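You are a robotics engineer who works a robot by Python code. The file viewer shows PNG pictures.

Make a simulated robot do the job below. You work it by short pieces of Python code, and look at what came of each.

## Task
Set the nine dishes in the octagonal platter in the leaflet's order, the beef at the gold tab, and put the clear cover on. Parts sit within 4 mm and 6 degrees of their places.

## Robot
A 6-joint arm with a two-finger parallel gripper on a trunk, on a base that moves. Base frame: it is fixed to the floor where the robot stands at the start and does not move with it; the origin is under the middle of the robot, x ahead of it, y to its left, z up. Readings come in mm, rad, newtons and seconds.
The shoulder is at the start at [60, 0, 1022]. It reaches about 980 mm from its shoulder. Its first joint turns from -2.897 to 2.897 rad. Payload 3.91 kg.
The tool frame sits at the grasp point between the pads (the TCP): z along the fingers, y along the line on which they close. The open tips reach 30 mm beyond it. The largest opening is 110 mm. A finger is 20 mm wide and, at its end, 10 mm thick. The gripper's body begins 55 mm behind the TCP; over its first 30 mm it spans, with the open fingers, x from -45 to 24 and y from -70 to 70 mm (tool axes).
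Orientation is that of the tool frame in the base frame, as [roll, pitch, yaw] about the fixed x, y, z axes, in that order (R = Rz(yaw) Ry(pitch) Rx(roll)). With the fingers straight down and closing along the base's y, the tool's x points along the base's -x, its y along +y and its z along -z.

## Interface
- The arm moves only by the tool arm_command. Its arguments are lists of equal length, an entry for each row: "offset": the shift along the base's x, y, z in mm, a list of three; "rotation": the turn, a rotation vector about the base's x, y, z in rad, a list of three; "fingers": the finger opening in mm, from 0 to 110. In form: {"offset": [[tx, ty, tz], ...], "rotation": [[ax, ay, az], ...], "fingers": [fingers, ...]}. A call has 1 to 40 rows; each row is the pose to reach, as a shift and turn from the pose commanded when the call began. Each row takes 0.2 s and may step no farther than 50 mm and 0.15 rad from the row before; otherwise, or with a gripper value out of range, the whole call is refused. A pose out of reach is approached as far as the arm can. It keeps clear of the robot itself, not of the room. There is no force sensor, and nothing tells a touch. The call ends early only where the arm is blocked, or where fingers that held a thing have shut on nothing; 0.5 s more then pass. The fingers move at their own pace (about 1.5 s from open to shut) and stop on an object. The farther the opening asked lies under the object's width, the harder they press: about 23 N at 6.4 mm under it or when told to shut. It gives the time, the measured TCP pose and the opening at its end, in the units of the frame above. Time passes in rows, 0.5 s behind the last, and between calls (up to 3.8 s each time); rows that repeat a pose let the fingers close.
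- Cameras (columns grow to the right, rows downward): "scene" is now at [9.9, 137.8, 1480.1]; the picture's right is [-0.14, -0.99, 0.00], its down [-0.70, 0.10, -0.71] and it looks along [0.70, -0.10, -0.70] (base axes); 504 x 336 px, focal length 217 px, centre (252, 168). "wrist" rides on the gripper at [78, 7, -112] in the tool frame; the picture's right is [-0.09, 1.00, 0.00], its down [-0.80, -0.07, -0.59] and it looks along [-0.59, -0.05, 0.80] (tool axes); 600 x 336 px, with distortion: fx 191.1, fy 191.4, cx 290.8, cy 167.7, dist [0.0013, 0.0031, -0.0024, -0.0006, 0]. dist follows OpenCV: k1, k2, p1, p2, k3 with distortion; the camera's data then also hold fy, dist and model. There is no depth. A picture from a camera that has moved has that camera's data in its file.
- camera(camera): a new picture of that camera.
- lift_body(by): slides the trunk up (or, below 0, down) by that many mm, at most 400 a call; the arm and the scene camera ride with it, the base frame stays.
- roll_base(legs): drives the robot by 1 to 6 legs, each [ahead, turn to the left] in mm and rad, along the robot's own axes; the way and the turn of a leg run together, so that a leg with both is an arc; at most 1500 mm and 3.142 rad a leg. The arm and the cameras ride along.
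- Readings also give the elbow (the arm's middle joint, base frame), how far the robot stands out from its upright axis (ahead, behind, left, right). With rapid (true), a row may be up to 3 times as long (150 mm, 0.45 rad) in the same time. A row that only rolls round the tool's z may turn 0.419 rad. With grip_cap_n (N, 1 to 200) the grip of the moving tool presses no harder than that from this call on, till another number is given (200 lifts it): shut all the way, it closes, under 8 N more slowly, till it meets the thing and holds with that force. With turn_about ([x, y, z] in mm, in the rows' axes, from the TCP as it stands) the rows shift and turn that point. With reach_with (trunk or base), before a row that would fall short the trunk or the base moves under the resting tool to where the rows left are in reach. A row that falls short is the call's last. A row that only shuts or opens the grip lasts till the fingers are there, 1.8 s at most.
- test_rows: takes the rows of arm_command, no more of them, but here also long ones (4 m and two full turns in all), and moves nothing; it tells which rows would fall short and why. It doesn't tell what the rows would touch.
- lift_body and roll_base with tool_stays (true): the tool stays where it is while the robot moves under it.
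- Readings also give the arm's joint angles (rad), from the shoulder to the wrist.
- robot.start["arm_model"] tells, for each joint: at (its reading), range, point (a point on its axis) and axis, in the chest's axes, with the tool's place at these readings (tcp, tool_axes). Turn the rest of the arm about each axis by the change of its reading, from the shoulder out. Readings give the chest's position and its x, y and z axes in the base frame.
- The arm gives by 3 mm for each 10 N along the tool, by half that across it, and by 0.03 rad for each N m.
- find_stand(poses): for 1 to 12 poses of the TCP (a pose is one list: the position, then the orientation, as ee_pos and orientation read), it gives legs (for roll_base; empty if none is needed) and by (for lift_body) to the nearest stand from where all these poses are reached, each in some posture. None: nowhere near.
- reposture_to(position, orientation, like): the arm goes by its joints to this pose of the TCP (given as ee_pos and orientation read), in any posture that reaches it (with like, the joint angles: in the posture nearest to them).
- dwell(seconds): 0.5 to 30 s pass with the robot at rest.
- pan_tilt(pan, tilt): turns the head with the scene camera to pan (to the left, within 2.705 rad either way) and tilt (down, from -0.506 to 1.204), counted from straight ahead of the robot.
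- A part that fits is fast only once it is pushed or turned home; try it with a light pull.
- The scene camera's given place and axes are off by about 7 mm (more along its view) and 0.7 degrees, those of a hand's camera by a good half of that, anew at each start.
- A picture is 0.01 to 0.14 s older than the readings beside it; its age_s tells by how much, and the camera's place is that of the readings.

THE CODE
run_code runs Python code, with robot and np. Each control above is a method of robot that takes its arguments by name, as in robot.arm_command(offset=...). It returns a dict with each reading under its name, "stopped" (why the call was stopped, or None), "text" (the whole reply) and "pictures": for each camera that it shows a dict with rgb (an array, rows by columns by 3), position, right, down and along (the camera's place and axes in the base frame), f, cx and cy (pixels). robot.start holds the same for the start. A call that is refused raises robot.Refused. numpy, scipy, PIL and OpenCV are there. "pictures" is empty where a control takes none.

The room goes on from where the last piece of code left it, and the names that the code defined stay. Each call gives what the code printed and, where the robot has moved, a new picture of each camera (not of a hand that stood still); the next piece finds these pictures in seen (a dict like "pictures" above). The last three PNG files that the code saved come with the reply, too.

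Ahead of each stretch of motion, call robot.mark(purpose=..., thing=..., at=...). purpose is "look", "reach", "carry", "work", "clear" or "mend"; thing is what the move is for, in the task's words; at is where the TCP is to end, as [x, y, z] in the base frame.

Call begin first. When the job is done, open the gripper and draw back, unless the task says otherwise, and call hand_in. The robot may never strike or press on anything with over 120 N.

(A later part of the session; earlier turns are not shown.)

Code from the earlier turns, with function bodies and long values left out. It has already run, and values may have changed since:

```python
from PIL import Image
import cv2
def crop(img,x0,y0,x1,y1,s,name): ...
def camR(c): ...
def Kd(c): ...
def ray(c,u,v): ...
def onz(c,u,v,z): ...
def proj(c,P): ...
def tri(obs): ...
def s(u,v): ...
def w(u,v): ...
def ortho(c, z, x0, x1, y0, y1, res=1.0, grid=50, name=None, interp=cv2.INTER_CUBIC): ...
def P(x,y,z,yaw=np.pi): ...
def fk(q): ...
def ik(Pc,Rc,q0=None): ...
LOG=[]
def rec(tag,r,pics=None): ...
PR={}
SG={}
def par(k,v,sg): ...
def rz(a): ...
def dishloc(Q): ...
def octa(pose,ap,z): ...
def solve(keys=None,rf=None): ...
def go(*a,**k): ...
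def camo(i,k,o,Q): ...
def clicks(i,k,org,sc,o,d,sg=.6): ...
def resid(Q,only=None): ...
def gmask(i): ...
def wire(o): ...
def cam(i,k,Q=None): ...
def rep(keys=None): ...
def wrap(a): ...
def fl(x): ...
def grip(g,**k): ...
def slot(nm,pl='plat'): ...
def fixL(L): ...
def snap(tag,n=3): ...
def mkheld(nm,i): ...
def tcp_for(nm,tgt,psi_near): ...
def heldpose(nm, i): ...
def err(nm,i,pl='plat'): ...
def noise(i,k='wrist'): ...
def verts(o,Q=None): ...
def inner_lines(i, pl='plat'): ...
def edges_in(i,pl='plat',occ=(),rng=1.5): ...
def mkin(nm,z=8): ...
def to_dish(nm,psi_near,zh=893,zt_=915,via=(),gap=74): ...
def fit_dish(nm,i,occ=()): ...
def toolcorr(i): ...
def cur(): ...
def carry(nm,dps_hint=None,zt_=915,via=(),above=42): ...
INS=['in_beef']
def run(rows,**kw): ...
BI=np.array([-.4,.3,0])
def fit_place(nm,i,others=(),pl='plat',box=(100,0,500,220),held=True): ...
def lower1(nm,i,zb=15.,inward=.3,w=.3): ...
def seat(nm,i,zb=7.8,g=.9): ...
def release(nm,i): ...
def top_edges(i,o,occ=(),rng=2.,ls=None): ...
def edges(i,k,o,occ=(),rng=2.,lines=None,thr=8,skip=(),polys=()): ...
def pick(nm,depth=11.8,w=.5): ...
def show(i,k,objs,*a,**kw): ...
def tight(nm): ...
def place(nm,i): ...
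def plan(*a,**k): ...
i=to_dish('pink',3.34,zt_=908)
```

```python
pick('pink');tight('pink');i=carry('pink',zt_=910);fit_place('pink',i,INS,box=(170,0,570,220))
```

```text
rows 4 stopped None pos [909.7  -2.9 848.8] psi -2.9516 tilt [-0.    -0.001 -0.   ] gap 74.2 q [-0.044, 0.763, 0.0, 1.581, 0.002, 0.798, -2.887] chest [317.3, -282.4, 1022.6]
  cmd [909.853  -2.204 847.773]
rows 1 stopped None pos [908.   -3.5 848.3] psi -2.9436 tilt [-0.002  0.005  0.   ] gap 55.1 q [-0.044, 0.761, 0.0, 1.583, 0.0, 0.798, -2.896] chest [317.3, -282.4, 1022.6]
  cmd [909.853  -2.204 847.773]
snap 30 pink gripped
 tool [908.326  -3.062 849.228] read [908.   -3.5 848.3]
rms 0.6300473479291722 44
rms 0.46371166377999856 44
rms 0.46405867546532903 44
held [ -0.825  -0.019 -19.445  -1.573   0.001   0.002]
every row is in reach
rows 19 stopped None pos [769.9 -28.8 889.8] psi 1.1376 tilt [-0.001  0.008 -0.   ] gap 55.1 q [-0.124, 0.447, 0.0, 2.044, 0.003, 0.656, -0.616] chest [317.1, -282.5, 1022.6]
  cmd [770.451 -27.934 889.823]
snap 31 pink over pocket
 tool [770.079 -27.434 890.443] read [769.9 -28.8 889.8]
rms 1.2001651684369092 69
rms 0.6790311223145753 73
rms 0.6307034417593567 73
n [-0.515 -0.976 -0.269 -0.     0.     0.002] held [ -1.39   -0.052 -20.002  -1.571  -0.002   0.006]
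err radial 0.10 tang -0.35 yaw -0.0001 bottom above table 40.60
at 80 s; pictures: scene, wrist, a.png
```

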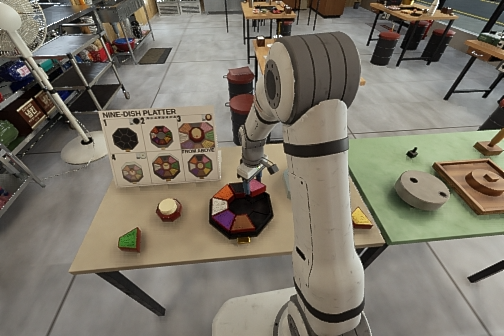

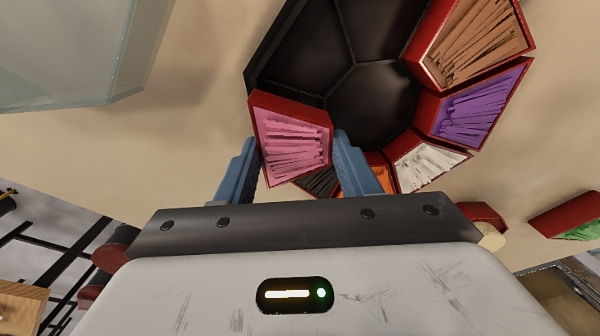

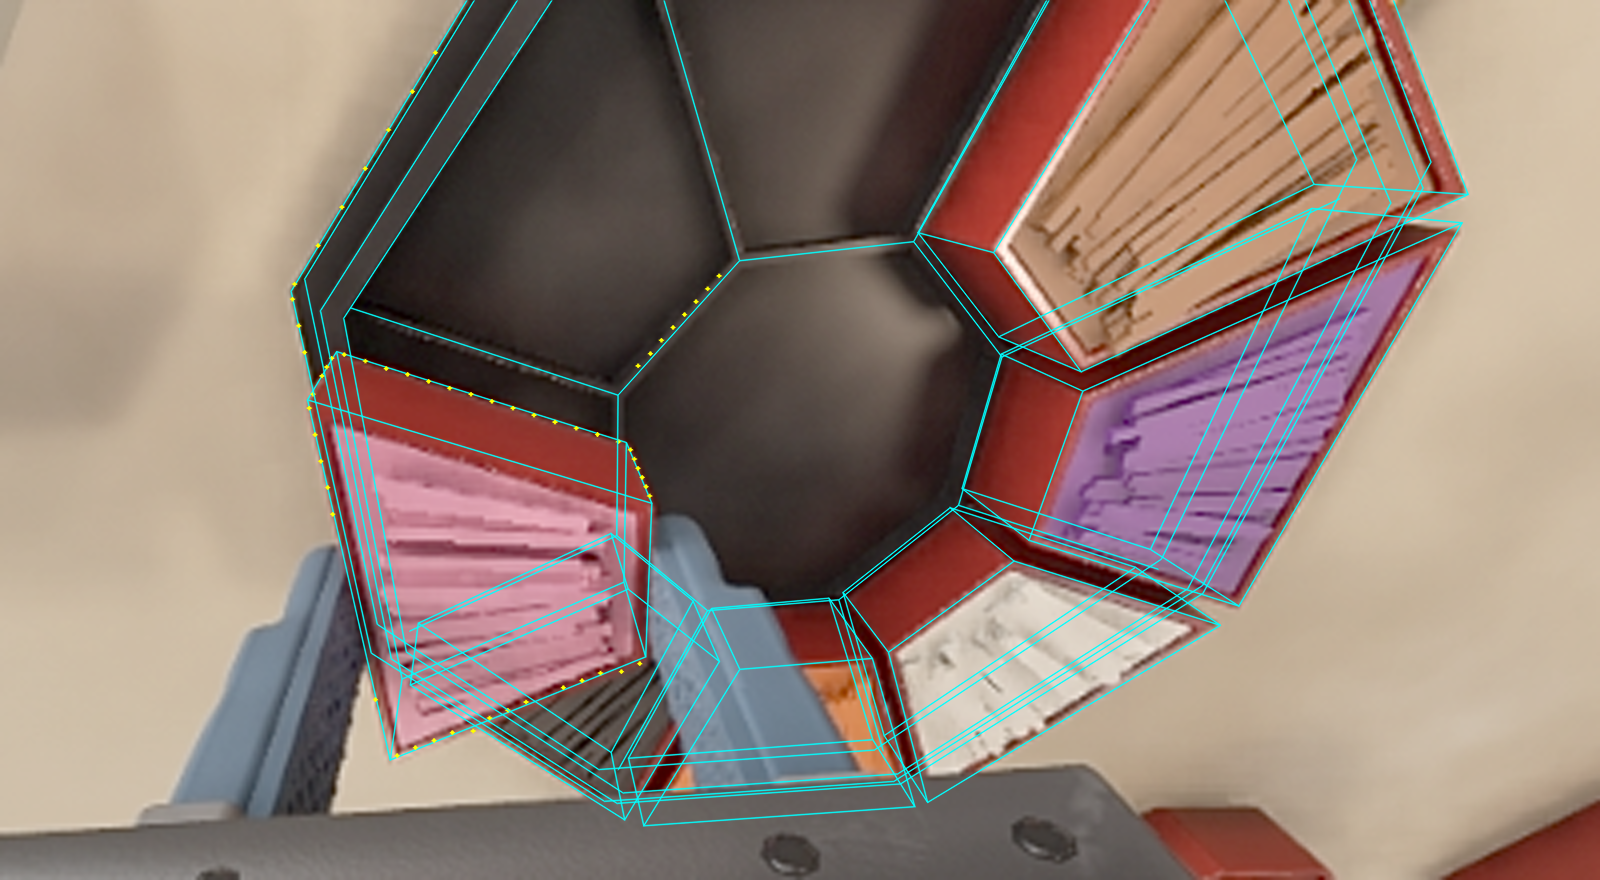

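```python
def sil_edges(i,o,occ=(),rng=2.,ls=((1,2),(3,0))):
    al=[(a,b) for a in range(8) for b in range(8) if (a,b) not in ls and (b,a) not in ls]
    return edges(i,'wrist',o,occ=occ,rng=rng,skip=al)
def fit_place(nm,i,others=(),pl='plat',box=(30,0,570,220),held=True):
    h=f'held_{nm}@{i}';SG[f'n_wrist{i}']=np.array([2,2,1,.002,.002,.004])
    for it in range(3):
        edges(i,'wrist',pl,occ=[h]+list(others),rng=[3.5,1.5,1.5][it])
        if held: edges(i,'wrist',h,rng=[3,1.5,1.5][it])
        for o in others: sil_edges(i,o,occ=[h],rng=[3.5,2,1.5][it])
        if it: edges_in(i,pl,occ=[h]+list(others))
        solve([f'n_wrist{i}','held_'+nm],lambda Q:np.r_[resid(Q,lambda j,k,o:(j==i and o[:3]!='in_') or o.startswith('held_'+nm)),.5*resid(Q,lambda j,k,o:j==i)])
    print('n',PR[f'n_wrist{i}'],'held',PR['held_'+nm])
    show(i,'wrist',[h,pl]+list(others),box,3,'a.png',.6)
    return err(nm,i,pl)
fit_place('pink',31,INS);i=place('pink',31)
```

```text
rms 0.8490893779050802 157
rms 0.5742225641807251 167
rms 0.547597880853253 167
n [-0.637 -1.226 -0.186  0.001 -0.     0.002] held [ -1.356  -0.062 -20.05   -1.571  -0.002   0.007]
err radial 0.09 tang -0.39 yaw -0.0001 bottom above table 40.74
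err radial 0.09 tang -0.39 yaw -0.0001 bottom above table 40.74
true-cmd [-1.112 -0.534  0.521]
rows 5 stopped None pos [769.7 -28.  864.4] psi 1.1366 tilt [ 0.001 -0.002 -0.   ] gap 55.1 q [-0.124, 0.492, 0.0, 2.063, 0.0, 0.585, -0.614] chest [317.3, -282.5, 1022.6]
  cmd [770.044 -27.663 864.081]
snap 32 pink over dividers
 tool [769.791 -29.065 864.284] read [769.7 -28.  864.4]
rms 0.6523007606884482 106
rms 0.6710866658666034 130
rms 0.6427515212130901 132
n [-1.027 -0.75   0.615  0.001 -0.001  0.002] held [ -1.386  -0.054 -20.013  -1.571  -0.002   0.006]
err radial 0.30 tang -1.54 yaw 0.0018 bottom above table 15.42
true-cmd [-1.306 -2.001  0.906]
err radial 0.30 tang -1.54 yaw 0.0018 bottom above table 15.42
err radial 0.30 tang -1.54 yaw 0.0018 bottom above table 15.42
rows 4 stopped None pos [769.7 -27.4 856.2] psi 1.1366 tilt [ 0.001 -0.002 -0.   ] gap 55.1 q [-0.126, 0.51, 0.0, 2.063, 0.0, 0.567, -0.611] chest [317.2, -282.4, 1022.6]
  cmd [770.377 -26.291 856.866]
snap 33 pink seated
 tool [769.005 -26.638 856.57 ] read [769.7 -27.4 856.2]
rms 0.7264447991846226 103
rms 0.5869828846418497 121
rms 0.5888508999692594 121
n [-0.11  -1.765  0.163  0.001 -0.     0.003] held [ -1.386  -0.054 -20.013  -1.571  -0.002   0.006]
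err radial -0.34 tang -0.26 yaw 0.0032 bottom above table 7.22
true-cmd [-1.632 -1.939 -0.073]
at 83 s; pictures: scene, wrist, a.png
```

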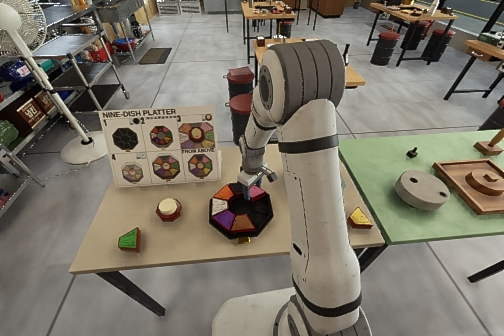

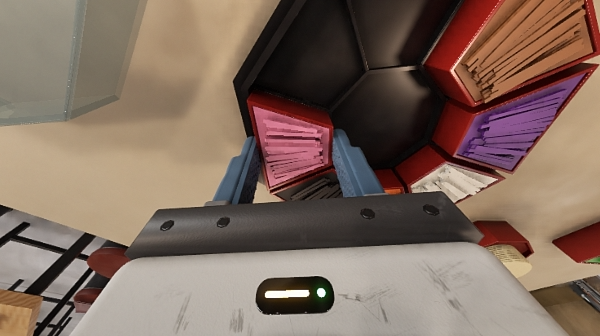

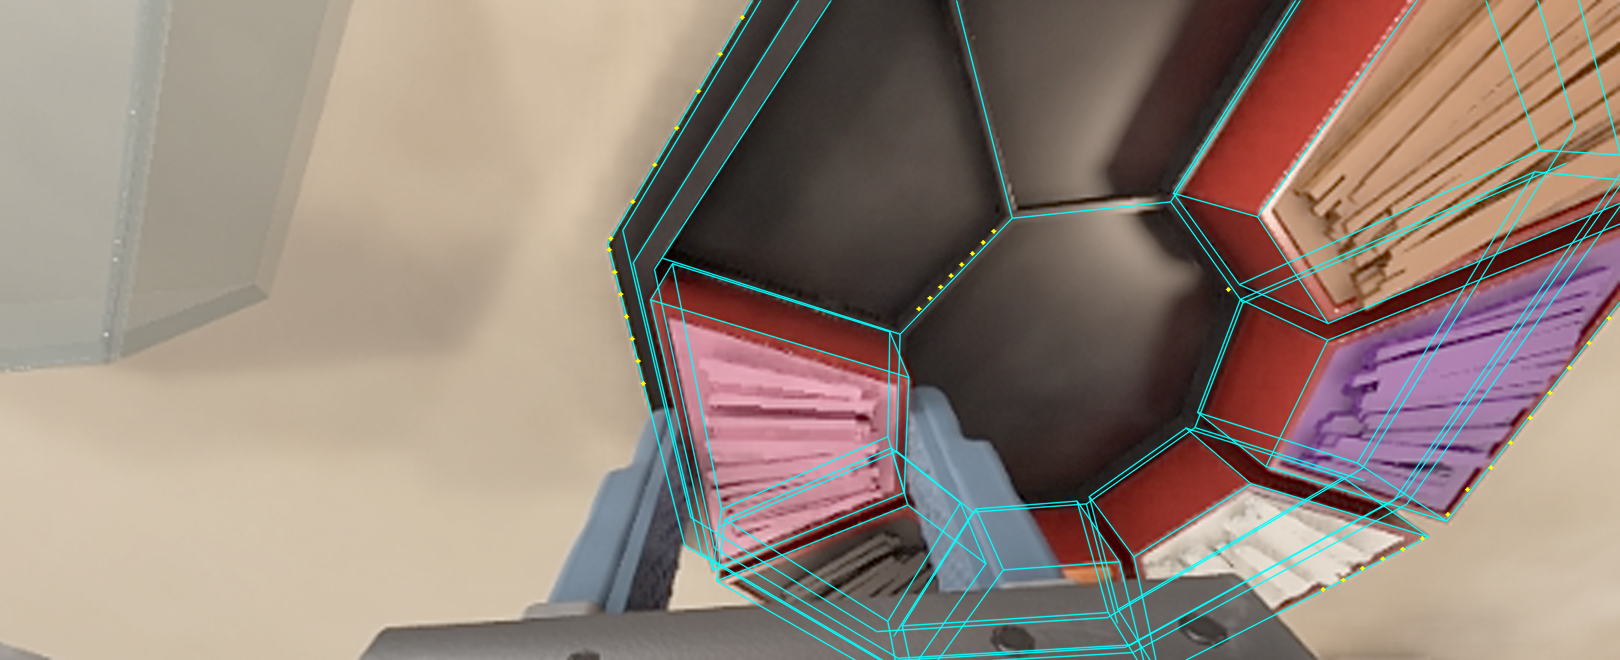

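```python
release('pink',33);i=to_dish('green',0.55);fit_dish('green',i)
```

```text
rows 1 stopped None pos [769.9 -27.2 855.9] psi 1.1366 tilt [ 0.001 -0.002 -0.   ] gap 65.1 q [-0.126, 0.51, 0.0, 2.063, 0.0, 0.567, -0.613] chest [317.2, -282.4, 1022.6]
  cmd [770.377 -26.291 856.866]
every row is in reach
rows 14 stopped None pos [489.8 315.3 895.6] psi 0.5506 tilt [-0.004 -0.     0.   ] gap 74.3 q [-0.969, 0.675, 0.0, 1.599, 0.0, 0.873, 0.817] chest [317.0, -282.4, 1022.7]
  cmd [489.563 315.107 893.966]
snap 34 above green
 tool [489.038 314.588 894.725] read [489.8 315.3 895.6]
before [489.086 314.198  -1.018]
rms 0.5195251322460663 177
rms 0.4598273119617148 174
rms 0.459872902709097 174
after [489.095 314.23   -1.019] [0.07  0.103 0.003] n [-0.148  0.627  0.873  0.001 -0.     0.   ]
at 87 s; pictures: scene, wrist, a.png
```

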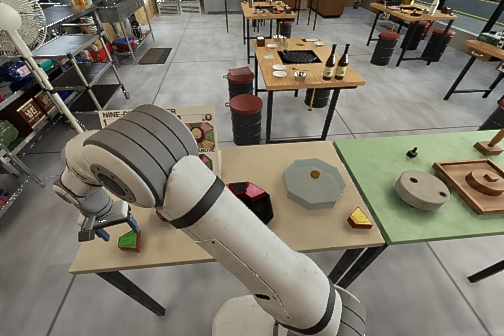

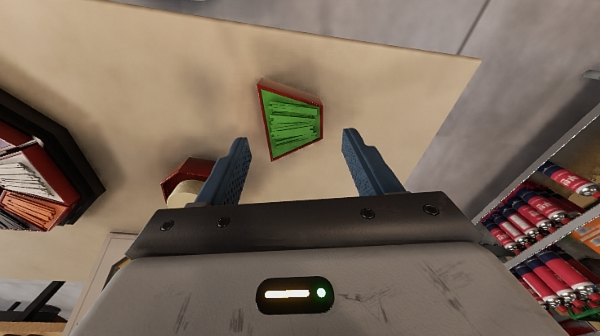

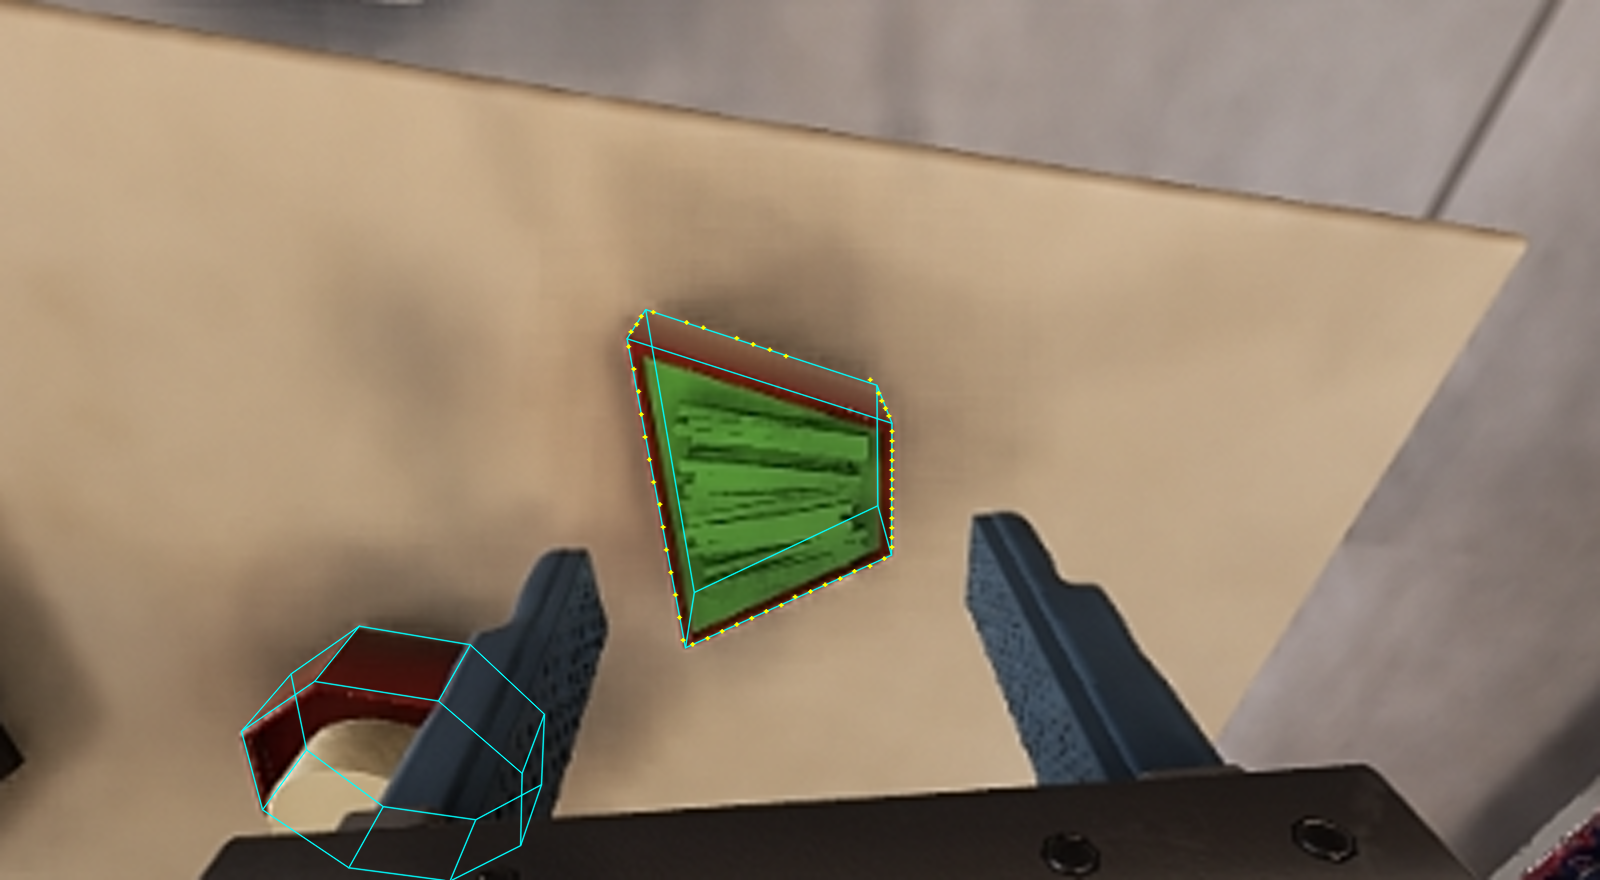

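```python
pick('green');tight('green');i=carry('green',zt_=918,above=44);fit_place('green',i,INS)
```

```text
rows 4 stopped None pos [488.6 313.7 846.5] psi 0.5506 tilt [-0.003  0.     0.   ] gap 74.3 q [-0.969, 0.745, 0.0, 1.621, 0.002, 0.778, 0.817] chest [317.1, -282.4, 1022.6]
  cmd [489.436 314.134 846.93 ]
rows 1 stopped None pos [488.8 314.  846.2] psi 0.5506 tilt [-0.004 -0.     0.   ] gap 55.2 q [-0.969, 0.747, 0.0, 1.621, 0.002, 0.778, 0.817] chest [317.1, -282.4, 1022.6]
  cmd [489.436 314.134 846.93 ]
snap 35 green gripped
 tool [487.674 313.643 846.6  ] read [488.8 314.  846.2]
rms 0.7437403466214507 41
rms 0.7316689162305083 41
rms 0.7264291048697302 41
held [  0.96    0.057 -18.242  -1.575  -0.002  -0.007]
every row is in reach
rows 16 stopped None pos [726.6 -70.  890.8] psi 0.3556 tilt [-0.     0.002 -0.   ] gap 55.2 q [-0.091, 0.34, 0.0, 2.227, 0.0, 0.576, 0.138] chest [317.2, -282.4, 1022.6]
  cmd [728.263 -67.509 892.406]
snap 36 green over pocket
 tool [725.933 -69.198 890.776] read [726.6 -70.  890.8]
rms 0.7808354503535054 172
rms 0.536200670912354 186
rms 0.5055405566808099 187
n [-0.484 -0.176  0.482  0.001 -0.001 -0.002] held [  0.544   0.285 -17.467  -1.573  -0.003  -0.003]
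err radial 0.71 tang -1.68 yaw -0.0029 bottom above table 44.33
at 93 s; pictures: scene, wrist, a.png
```

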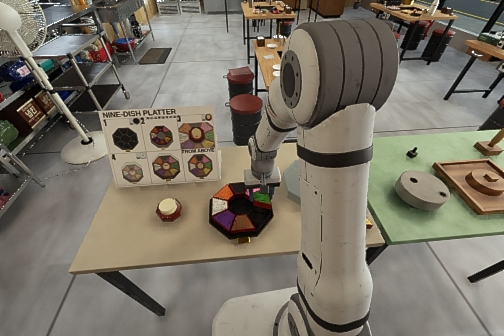

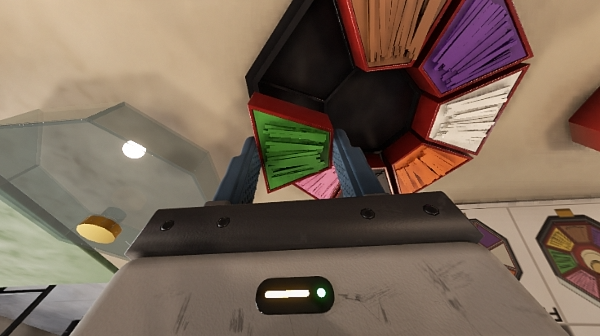

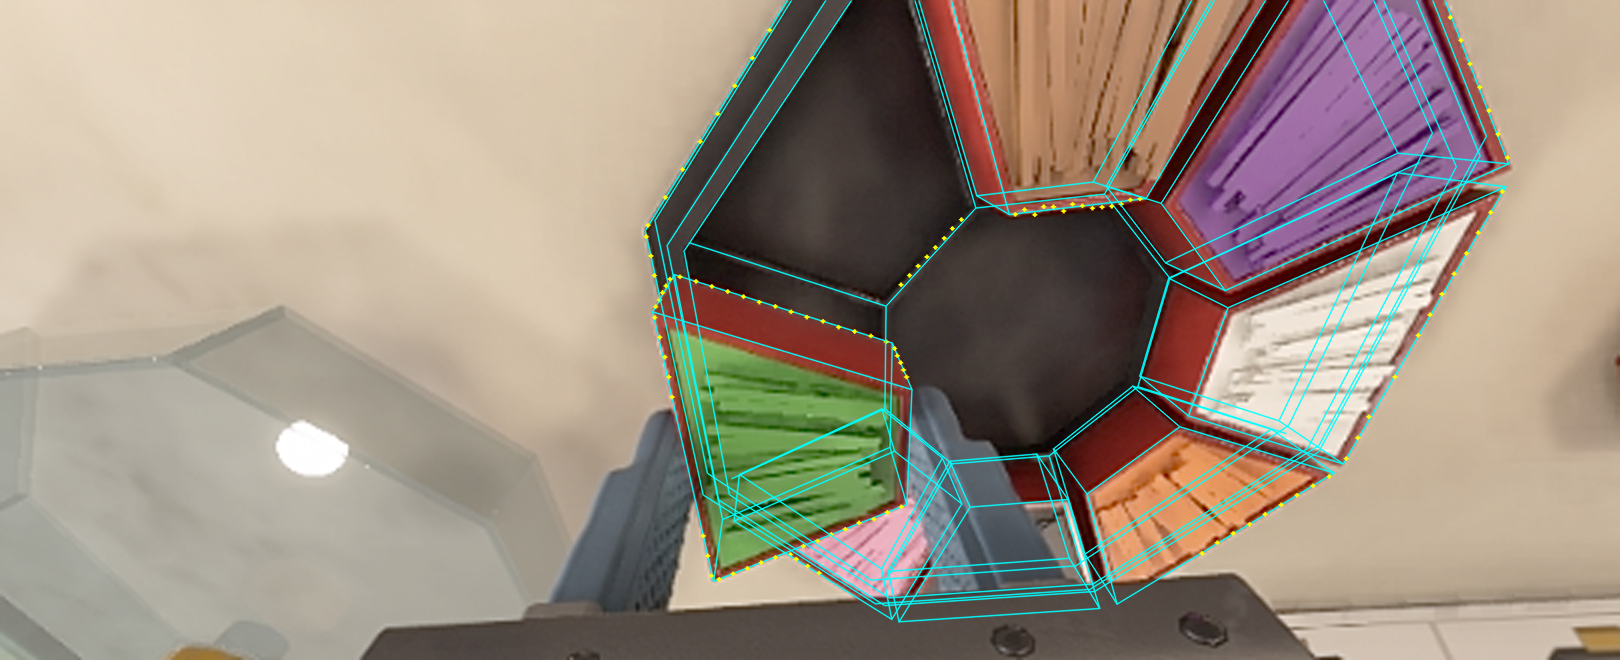

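```python
BI[:]=[-1.3,-1.3,0]
i=place('green',36)
```

```text
err radial 0.71 tang -1.68 yaw -0.0029 bottom above table 44.33
true-cmd [-2.667 -1.867 -1.049]
rows 5 stopped None pos [728.1 -66.9 863.9] psi 0.3626 tilt [ 0.001 -0.006 -0.   ] gap 55.2 q [-0.094, 0.405, 0.0, 2.236, -0.003, 0.494, 0.136] chest [317.2, -282.5, 1022.6]
  cmd [729.08  -66.151 863.072]
snap 37 green over dividers
 tool [727.545 -65.97  863.436] read [728.1 -66.9 863.9]
rms 0.9884721376858178 127
rms 0.5572873023494692 146
rms 0.5455723152753503 148
n [-0.035 -1.379 -0.036  0.002  0.001  0.001] held [  0.571   0.271 -17.473  -1.573  -0.002  -0.002]
err radial -0.77 tang 1.27 yaw 0.0080 bottom above table 16.38
true-cmd [-1.64  -0.966  0.331]
err radial -0.77 tang 1.27 yaw 0.0080 bottom above table 16.38
err radial -0.77 tang 1.27 yaw 0.0080 bottom above table 16.38
rows 4 stopped None pos [726.  -68.4 855.7] psi 0.3536 tilt [ 0.002 -0.006 -0.   ] gap 55.2 q [-0.096, 0.421, 0.0, 2.243, -0.007, 0.469, 0.148] chest [317.1, -282.5, 1022.7]
  cmd [728.246 -67.201 854.891]
snap 38 green seated
 tool [726.136 -67.274 854.617] read [726.  -68.4 855.7]
rms 0.638884877523867 110
rms 0.5723762332838576 136
rms 0.5440985935261985 136
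n [-0.489 -0.566  0.926  0.003  0.    -0.001] held [  0.571   0.271 -17.473  -1.573  -0.002  -0.002]
err radial -0.81 tang -0.54 yaw -0.0010 bottom above table 8.59
true-cmd [-2.568 -0.44   0.718]
at 96 s; pictures: scene, wrist, a.png
```

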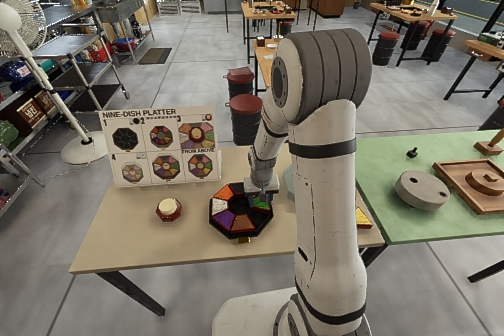

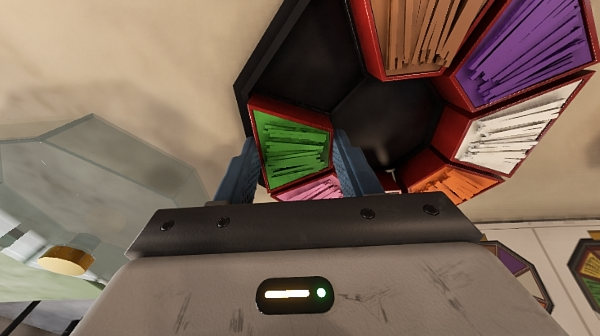

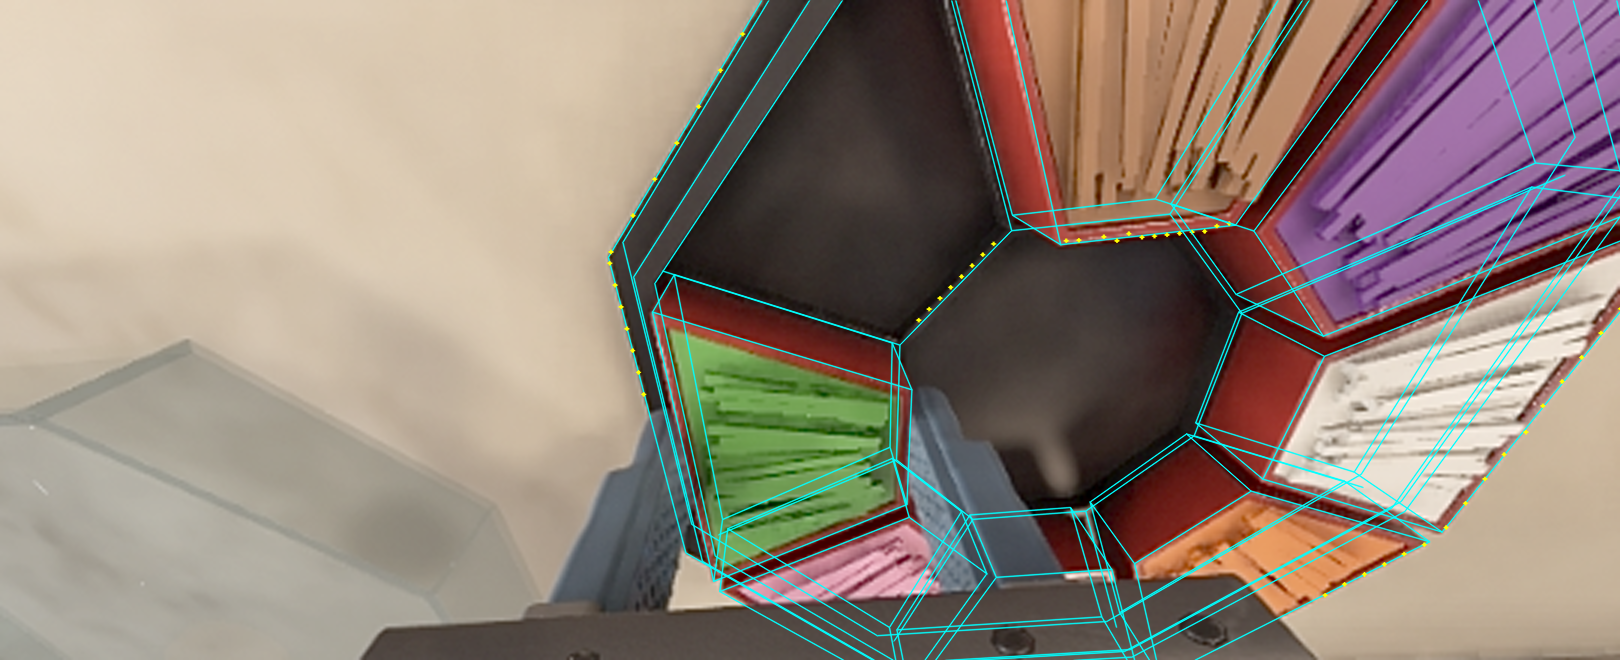

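```python
release('green',38);i=to_dish('yellow',0.55);fit_dish('yellow',i)
```

```text
rows 1 stopped None pos [726.3 -68.6 855.7] psi 0.3536 tilt [ 0.    -0.005 -0.   ] gap 65.1 q [-0.094, 0.422, 0.0, 2.241, -0.007, 0.473, 0.147] chest [317.1, -282.5, 1022.6]
  cmd [728.246 -67.201 854.891]
every row is in reach
rows 12 stopped None pos [ 749.4 -406.7  892.2] psi 0.5806 tilt [ 0.003 -0.     0.   ] gap 74.2 q [0.775, 0.346, 0.0, 2.217, 0.005, 0.579, -0.96] chest [316.9, -282.6, 1022.6]
  cmd [ 750.129 -406.247  892.191]
snap 39 above yellow
 tool [ 748.417 -406.422  891.43 ] read [ 749.4 -406.7  892.2]
before [ 748.183 -407.646   -0.986]
rms 0.6466188923665099 194
rms 0.6454277688435398 197
rms 0.6462996428418669 197
after [ 748.234 -407.612   -0.989] [0.115 0.105 0.003] n [ 0.028 -1.252  0.678 -0.001  0.    -0.   ]
at 99 s; pictures: scene, wrist, a.png
```

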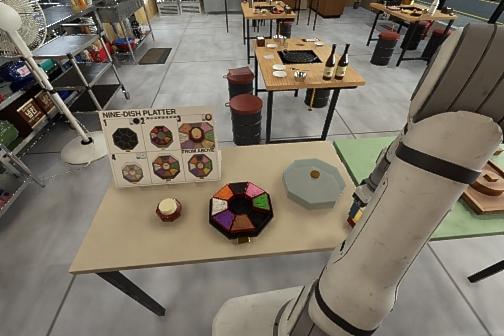

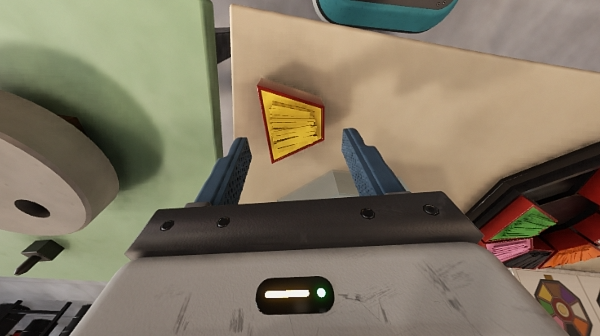

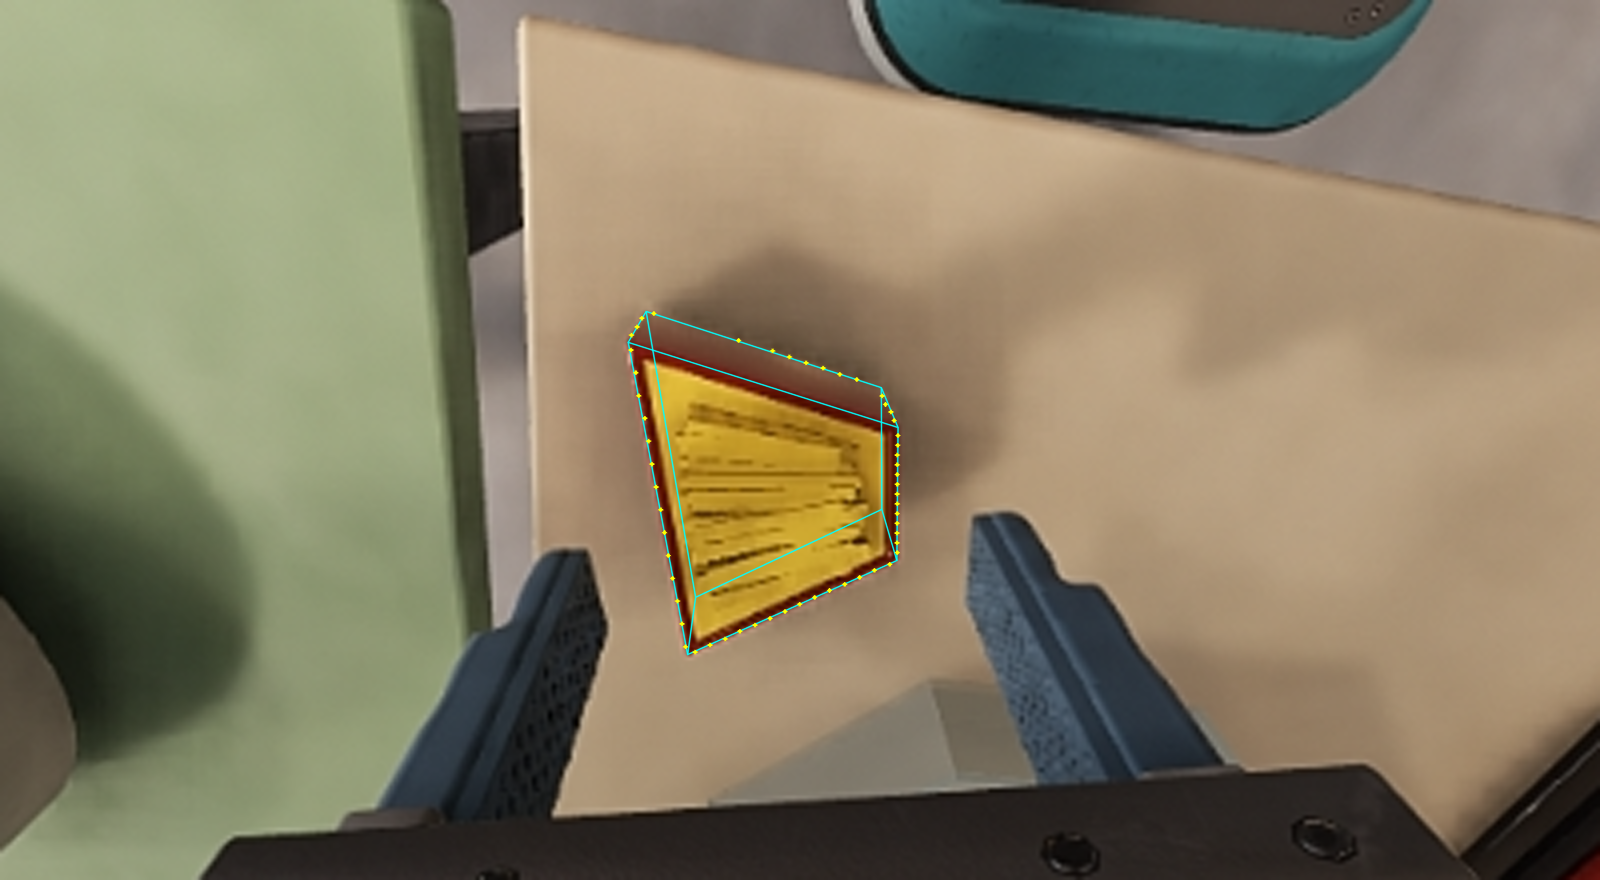

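```python
pick('yellow');tight('yellow');i=carry('yellow',zt_=915,above=45);fit_place('yellow',i,INS)
```

```text
rows 4 stopped None pos [ 747.7 -407.3  846.9] psi 0.5806 tilt [-0.005 -0.002  0.   ] gap 74.2 q [0.773, 0.442, 0.0, 2.243, -0.012, 0.454, -0.944] chest [317.0, -282.5, 1022.6]
  cmd [ 749.08  -406.865  847.813]
rows 1 stopped None pos [ 748.6 -408.4  847.2] psi 0.5806 tilt [-0.005 -0.002  0.   ] gap 55.3 q [0.773, 0.438, 0.0, 2.241, -0.01, 0.457, -0.946] chest [317.1, -282.5, 1022.6]
  cmd [ 749.08  -406.865  847.813]
snap 40 yellow gripped
 tool [ 747.808 -405.681  848.374] read [ 748.6 -408.4  847.2]
rms 0.681390549795096 47
rms 0.47673068010246383 44
rms 0.4777331599908886 44
held [  0.799   0.126 -19.556  -1.573  -0.001  -0.006]
every row is in reach
rows 13 stopped None pos [671.1 -67.  894.7] psi -0.4276 tilt [0.003 0.008 0.   ] gap 55.2 q [-0.168, 0.253, 0.0, 2.36, 0.014, 0.534, 0.983] chest [317.0, -282.4, 1022.6]
  cmd [671.818 -66.346 893.828]
snap 41 yellow over pocket
 tool [670.495 -67.081 893.875] read [671.1 -67.  894.7]
rms 0.8403897082964396 172
rms 0.6501124663572636 177
rms 0.6127725281128499 174
n [-0.291  1.399  1.092  0.001 -0.    -0.004] held [  0.638   0.154 -19.287  -1.571  -0.001   0.008]
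err radial 0.72 tang -0.94 yaw 0.0042 bottom above table 46.12
at 105 s; pictures: scene, wrist, a.png
```

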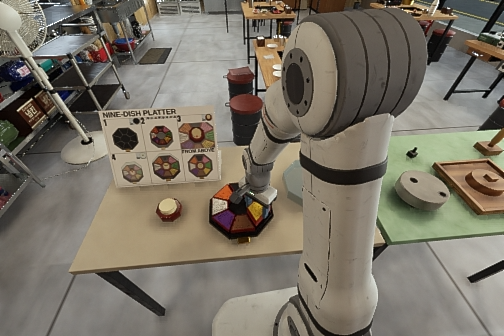

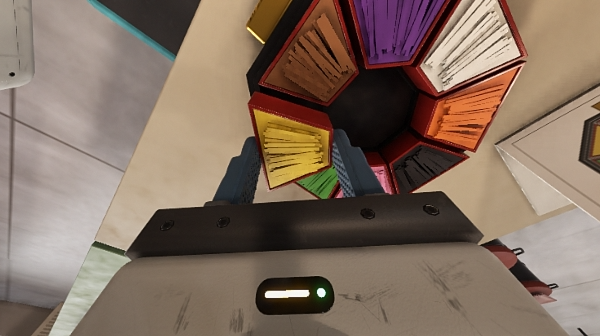

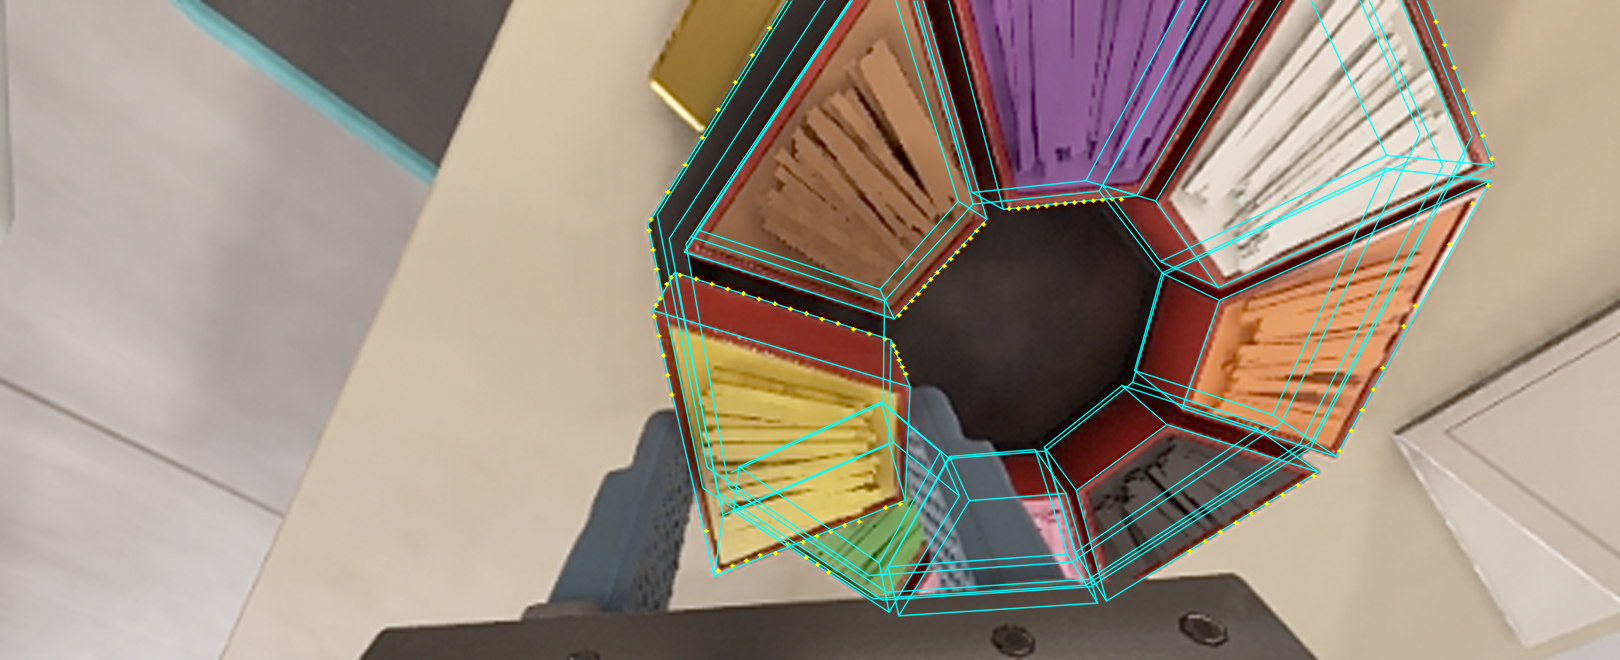

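```python
BI[:]=[-1.3,0,0]
i=place('yellow',41)
```

```text
err radial 0.72 tang -0.94 yaw 0.0042 bottom above table 46.12
true-cmd [-1.719  0.487  1.131]
rows 5 stopped None pos [672.6 -66.2 863.6] psi -0.4276 tilt [-0.002 -0.002 -0.   ] gap 55.2 q [-0.175, 0.332, 0.0, 2.375, -0.009, 0.433, 1.011] chest [317.1, -282.5, 1022.6]
  cmd [672.974 -65.67  862.713]
snap 42 yellow over dividers
 tool [672.077 -65.106 864.346] read [672.6 -66.2 863.6]
rms 1.0616549760032525 145
rms 0.7881294483945673 134
rms 0.6171720879543081 130
n [-0.976  0.084 -0.276  0.     0.001 -0.   ] held [  0.608   0.161 -19.22   -1.571  -0.001   0.007]
err radial -0.27 tang 0.09 yaw 0.0052 bottom above table 15.20
true-cmd [-2.018  0.666  1.257]
err radial -0.27 tang 0.09 yaw 0.0052 bottom above table 15.20
err radial -0.27 tang 0.09 yaw 0.0052 bottom above table 15.20
rows 3 stopped None pos [671.4 -66.2 856.2] psi -0.4366 tilt [-0.    -0.002  0.   ] gap 55.3 q [-0.171, 0.349, 0.0, 2.377, -0.009, 0.415, 1.016] chest [317.2, -282.5, 1022.7]
  cmd [672.803 -65.858 855.717]
snap 43 yellow seated
 tool [671.943 -65.659 857.259] read [671.4 -66.2 856.2]
rms 0.9313565869391992 135
rms 0.7401217093671476 139
rms 0.6582466495201218 132
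n [-0.494 -0.088  0.149  0.     0.002  0.002] held [  0.608   0.161 -19.22   -1.571  -0.001   0.007]
err radial 0.06 tang 0.50 yaw -0.0030 bottom above table 8.51
true-cmd [-1.451  0.275  1.574]
at 107 s; pictures: scene, wrist, a.png
```

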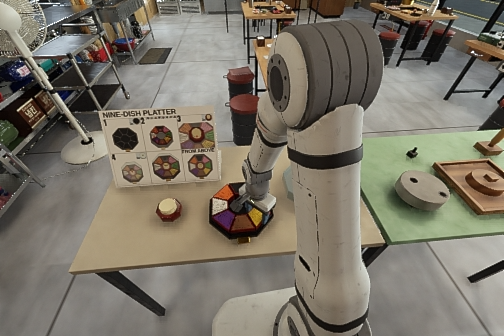

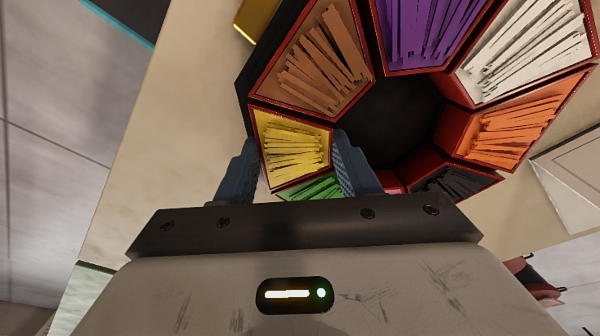

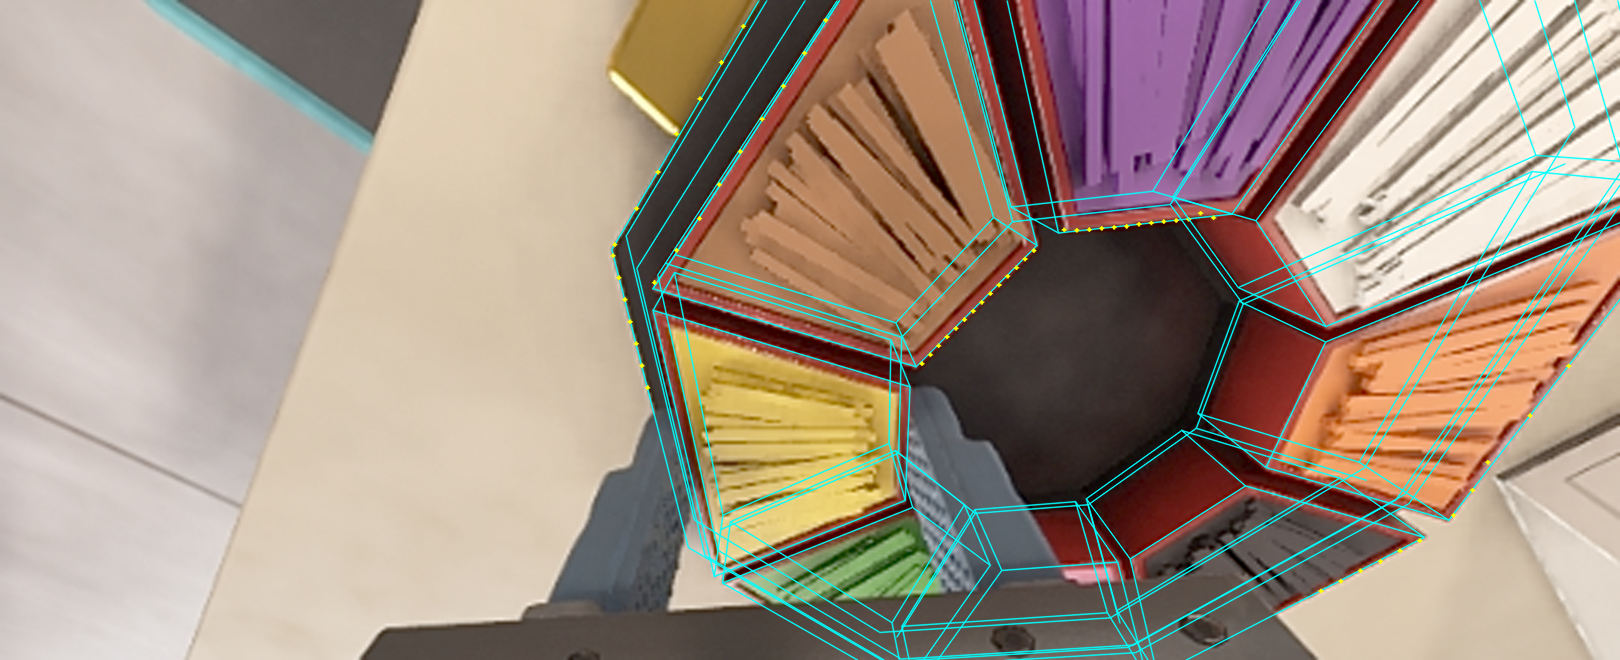

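```python
for j,pl in[(24,[[(440,40),(475,50),(470,100),(430,122),(400,122),(378,90)]]),(16,[[(470,110),(560,100),(560,170),(470,170)]])]:
    edges(j,'wrist','centre',polys=pl,rng=2.5)
sd=solve(['centre','ceshape'],lambda Q:resid(Q,lambda j,k,o:o=='centre'));rep()
def circ(c,r,z,n=72):
    a=np.linspace(0,2*np.pi,n);return np.c_[c[0]+r*np.cos(a),c[1]+r*np.sin(a),np.full(n,z)]
def showc(j,circles,box,sc,k='wrist',gam=1):
    x0,y0,x1,y1=box;im=cv2.resize((255*(LOG[j][k]['rgb'][y0:y1,x0:x1]/255.)**gam).astype(np.uint8),None,fx=sc,fy=sc,interpolation=cv2.INTER_CUBIC)
    for X in circles:
        V=((proj(cam(j,k),X)-[x0,y0]+.5)*sc-.5)*16;cv2.polylines(im,[np.round(V).astype(np.int32)],True,(0,255,255),1,cv2.LINE_AA,4)
    return im
zt=PR['zt'][0];cs=[circ(PR['centre'],28,zt+45),circ(PR['centre'],28,zt+27)]
Image.fromarray(np.hstack([showc(24,cs,(350,5,490,135),4),showc(16,cs,(420,55,560,185),4),showc(10,cs,(55,70,195,200),4)])).save('a.png')
cs=[circ(PR['cover'],16,zt+70),circ(PR['cover'],16,zt+60),octa(PR['cover'],112.5,zt),octa(PR['cover'],112.5,zt+43)]
Image.fromarray(np.hstack([showc(29,cs,(390,30,600,260),4),showc(36,cs,(0,60,210,290),4)])).save('b.png')
Image.fromarray(np.hstack([showc(29,[],(505,160,600,240),8),showc(36,[],(55,190,150,270),8)])).save('c.png')
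```

```text
rms 0.8416000689715347 230
centre [630.412 249.109   3.408] +- [0.044 0.035 0.003]
ceshape [40.914 29.507 28.    45.069] +- [ 0.039  0.082 10.     3.205]
at 107 s; pictures: a.png, b.png, c.png
```

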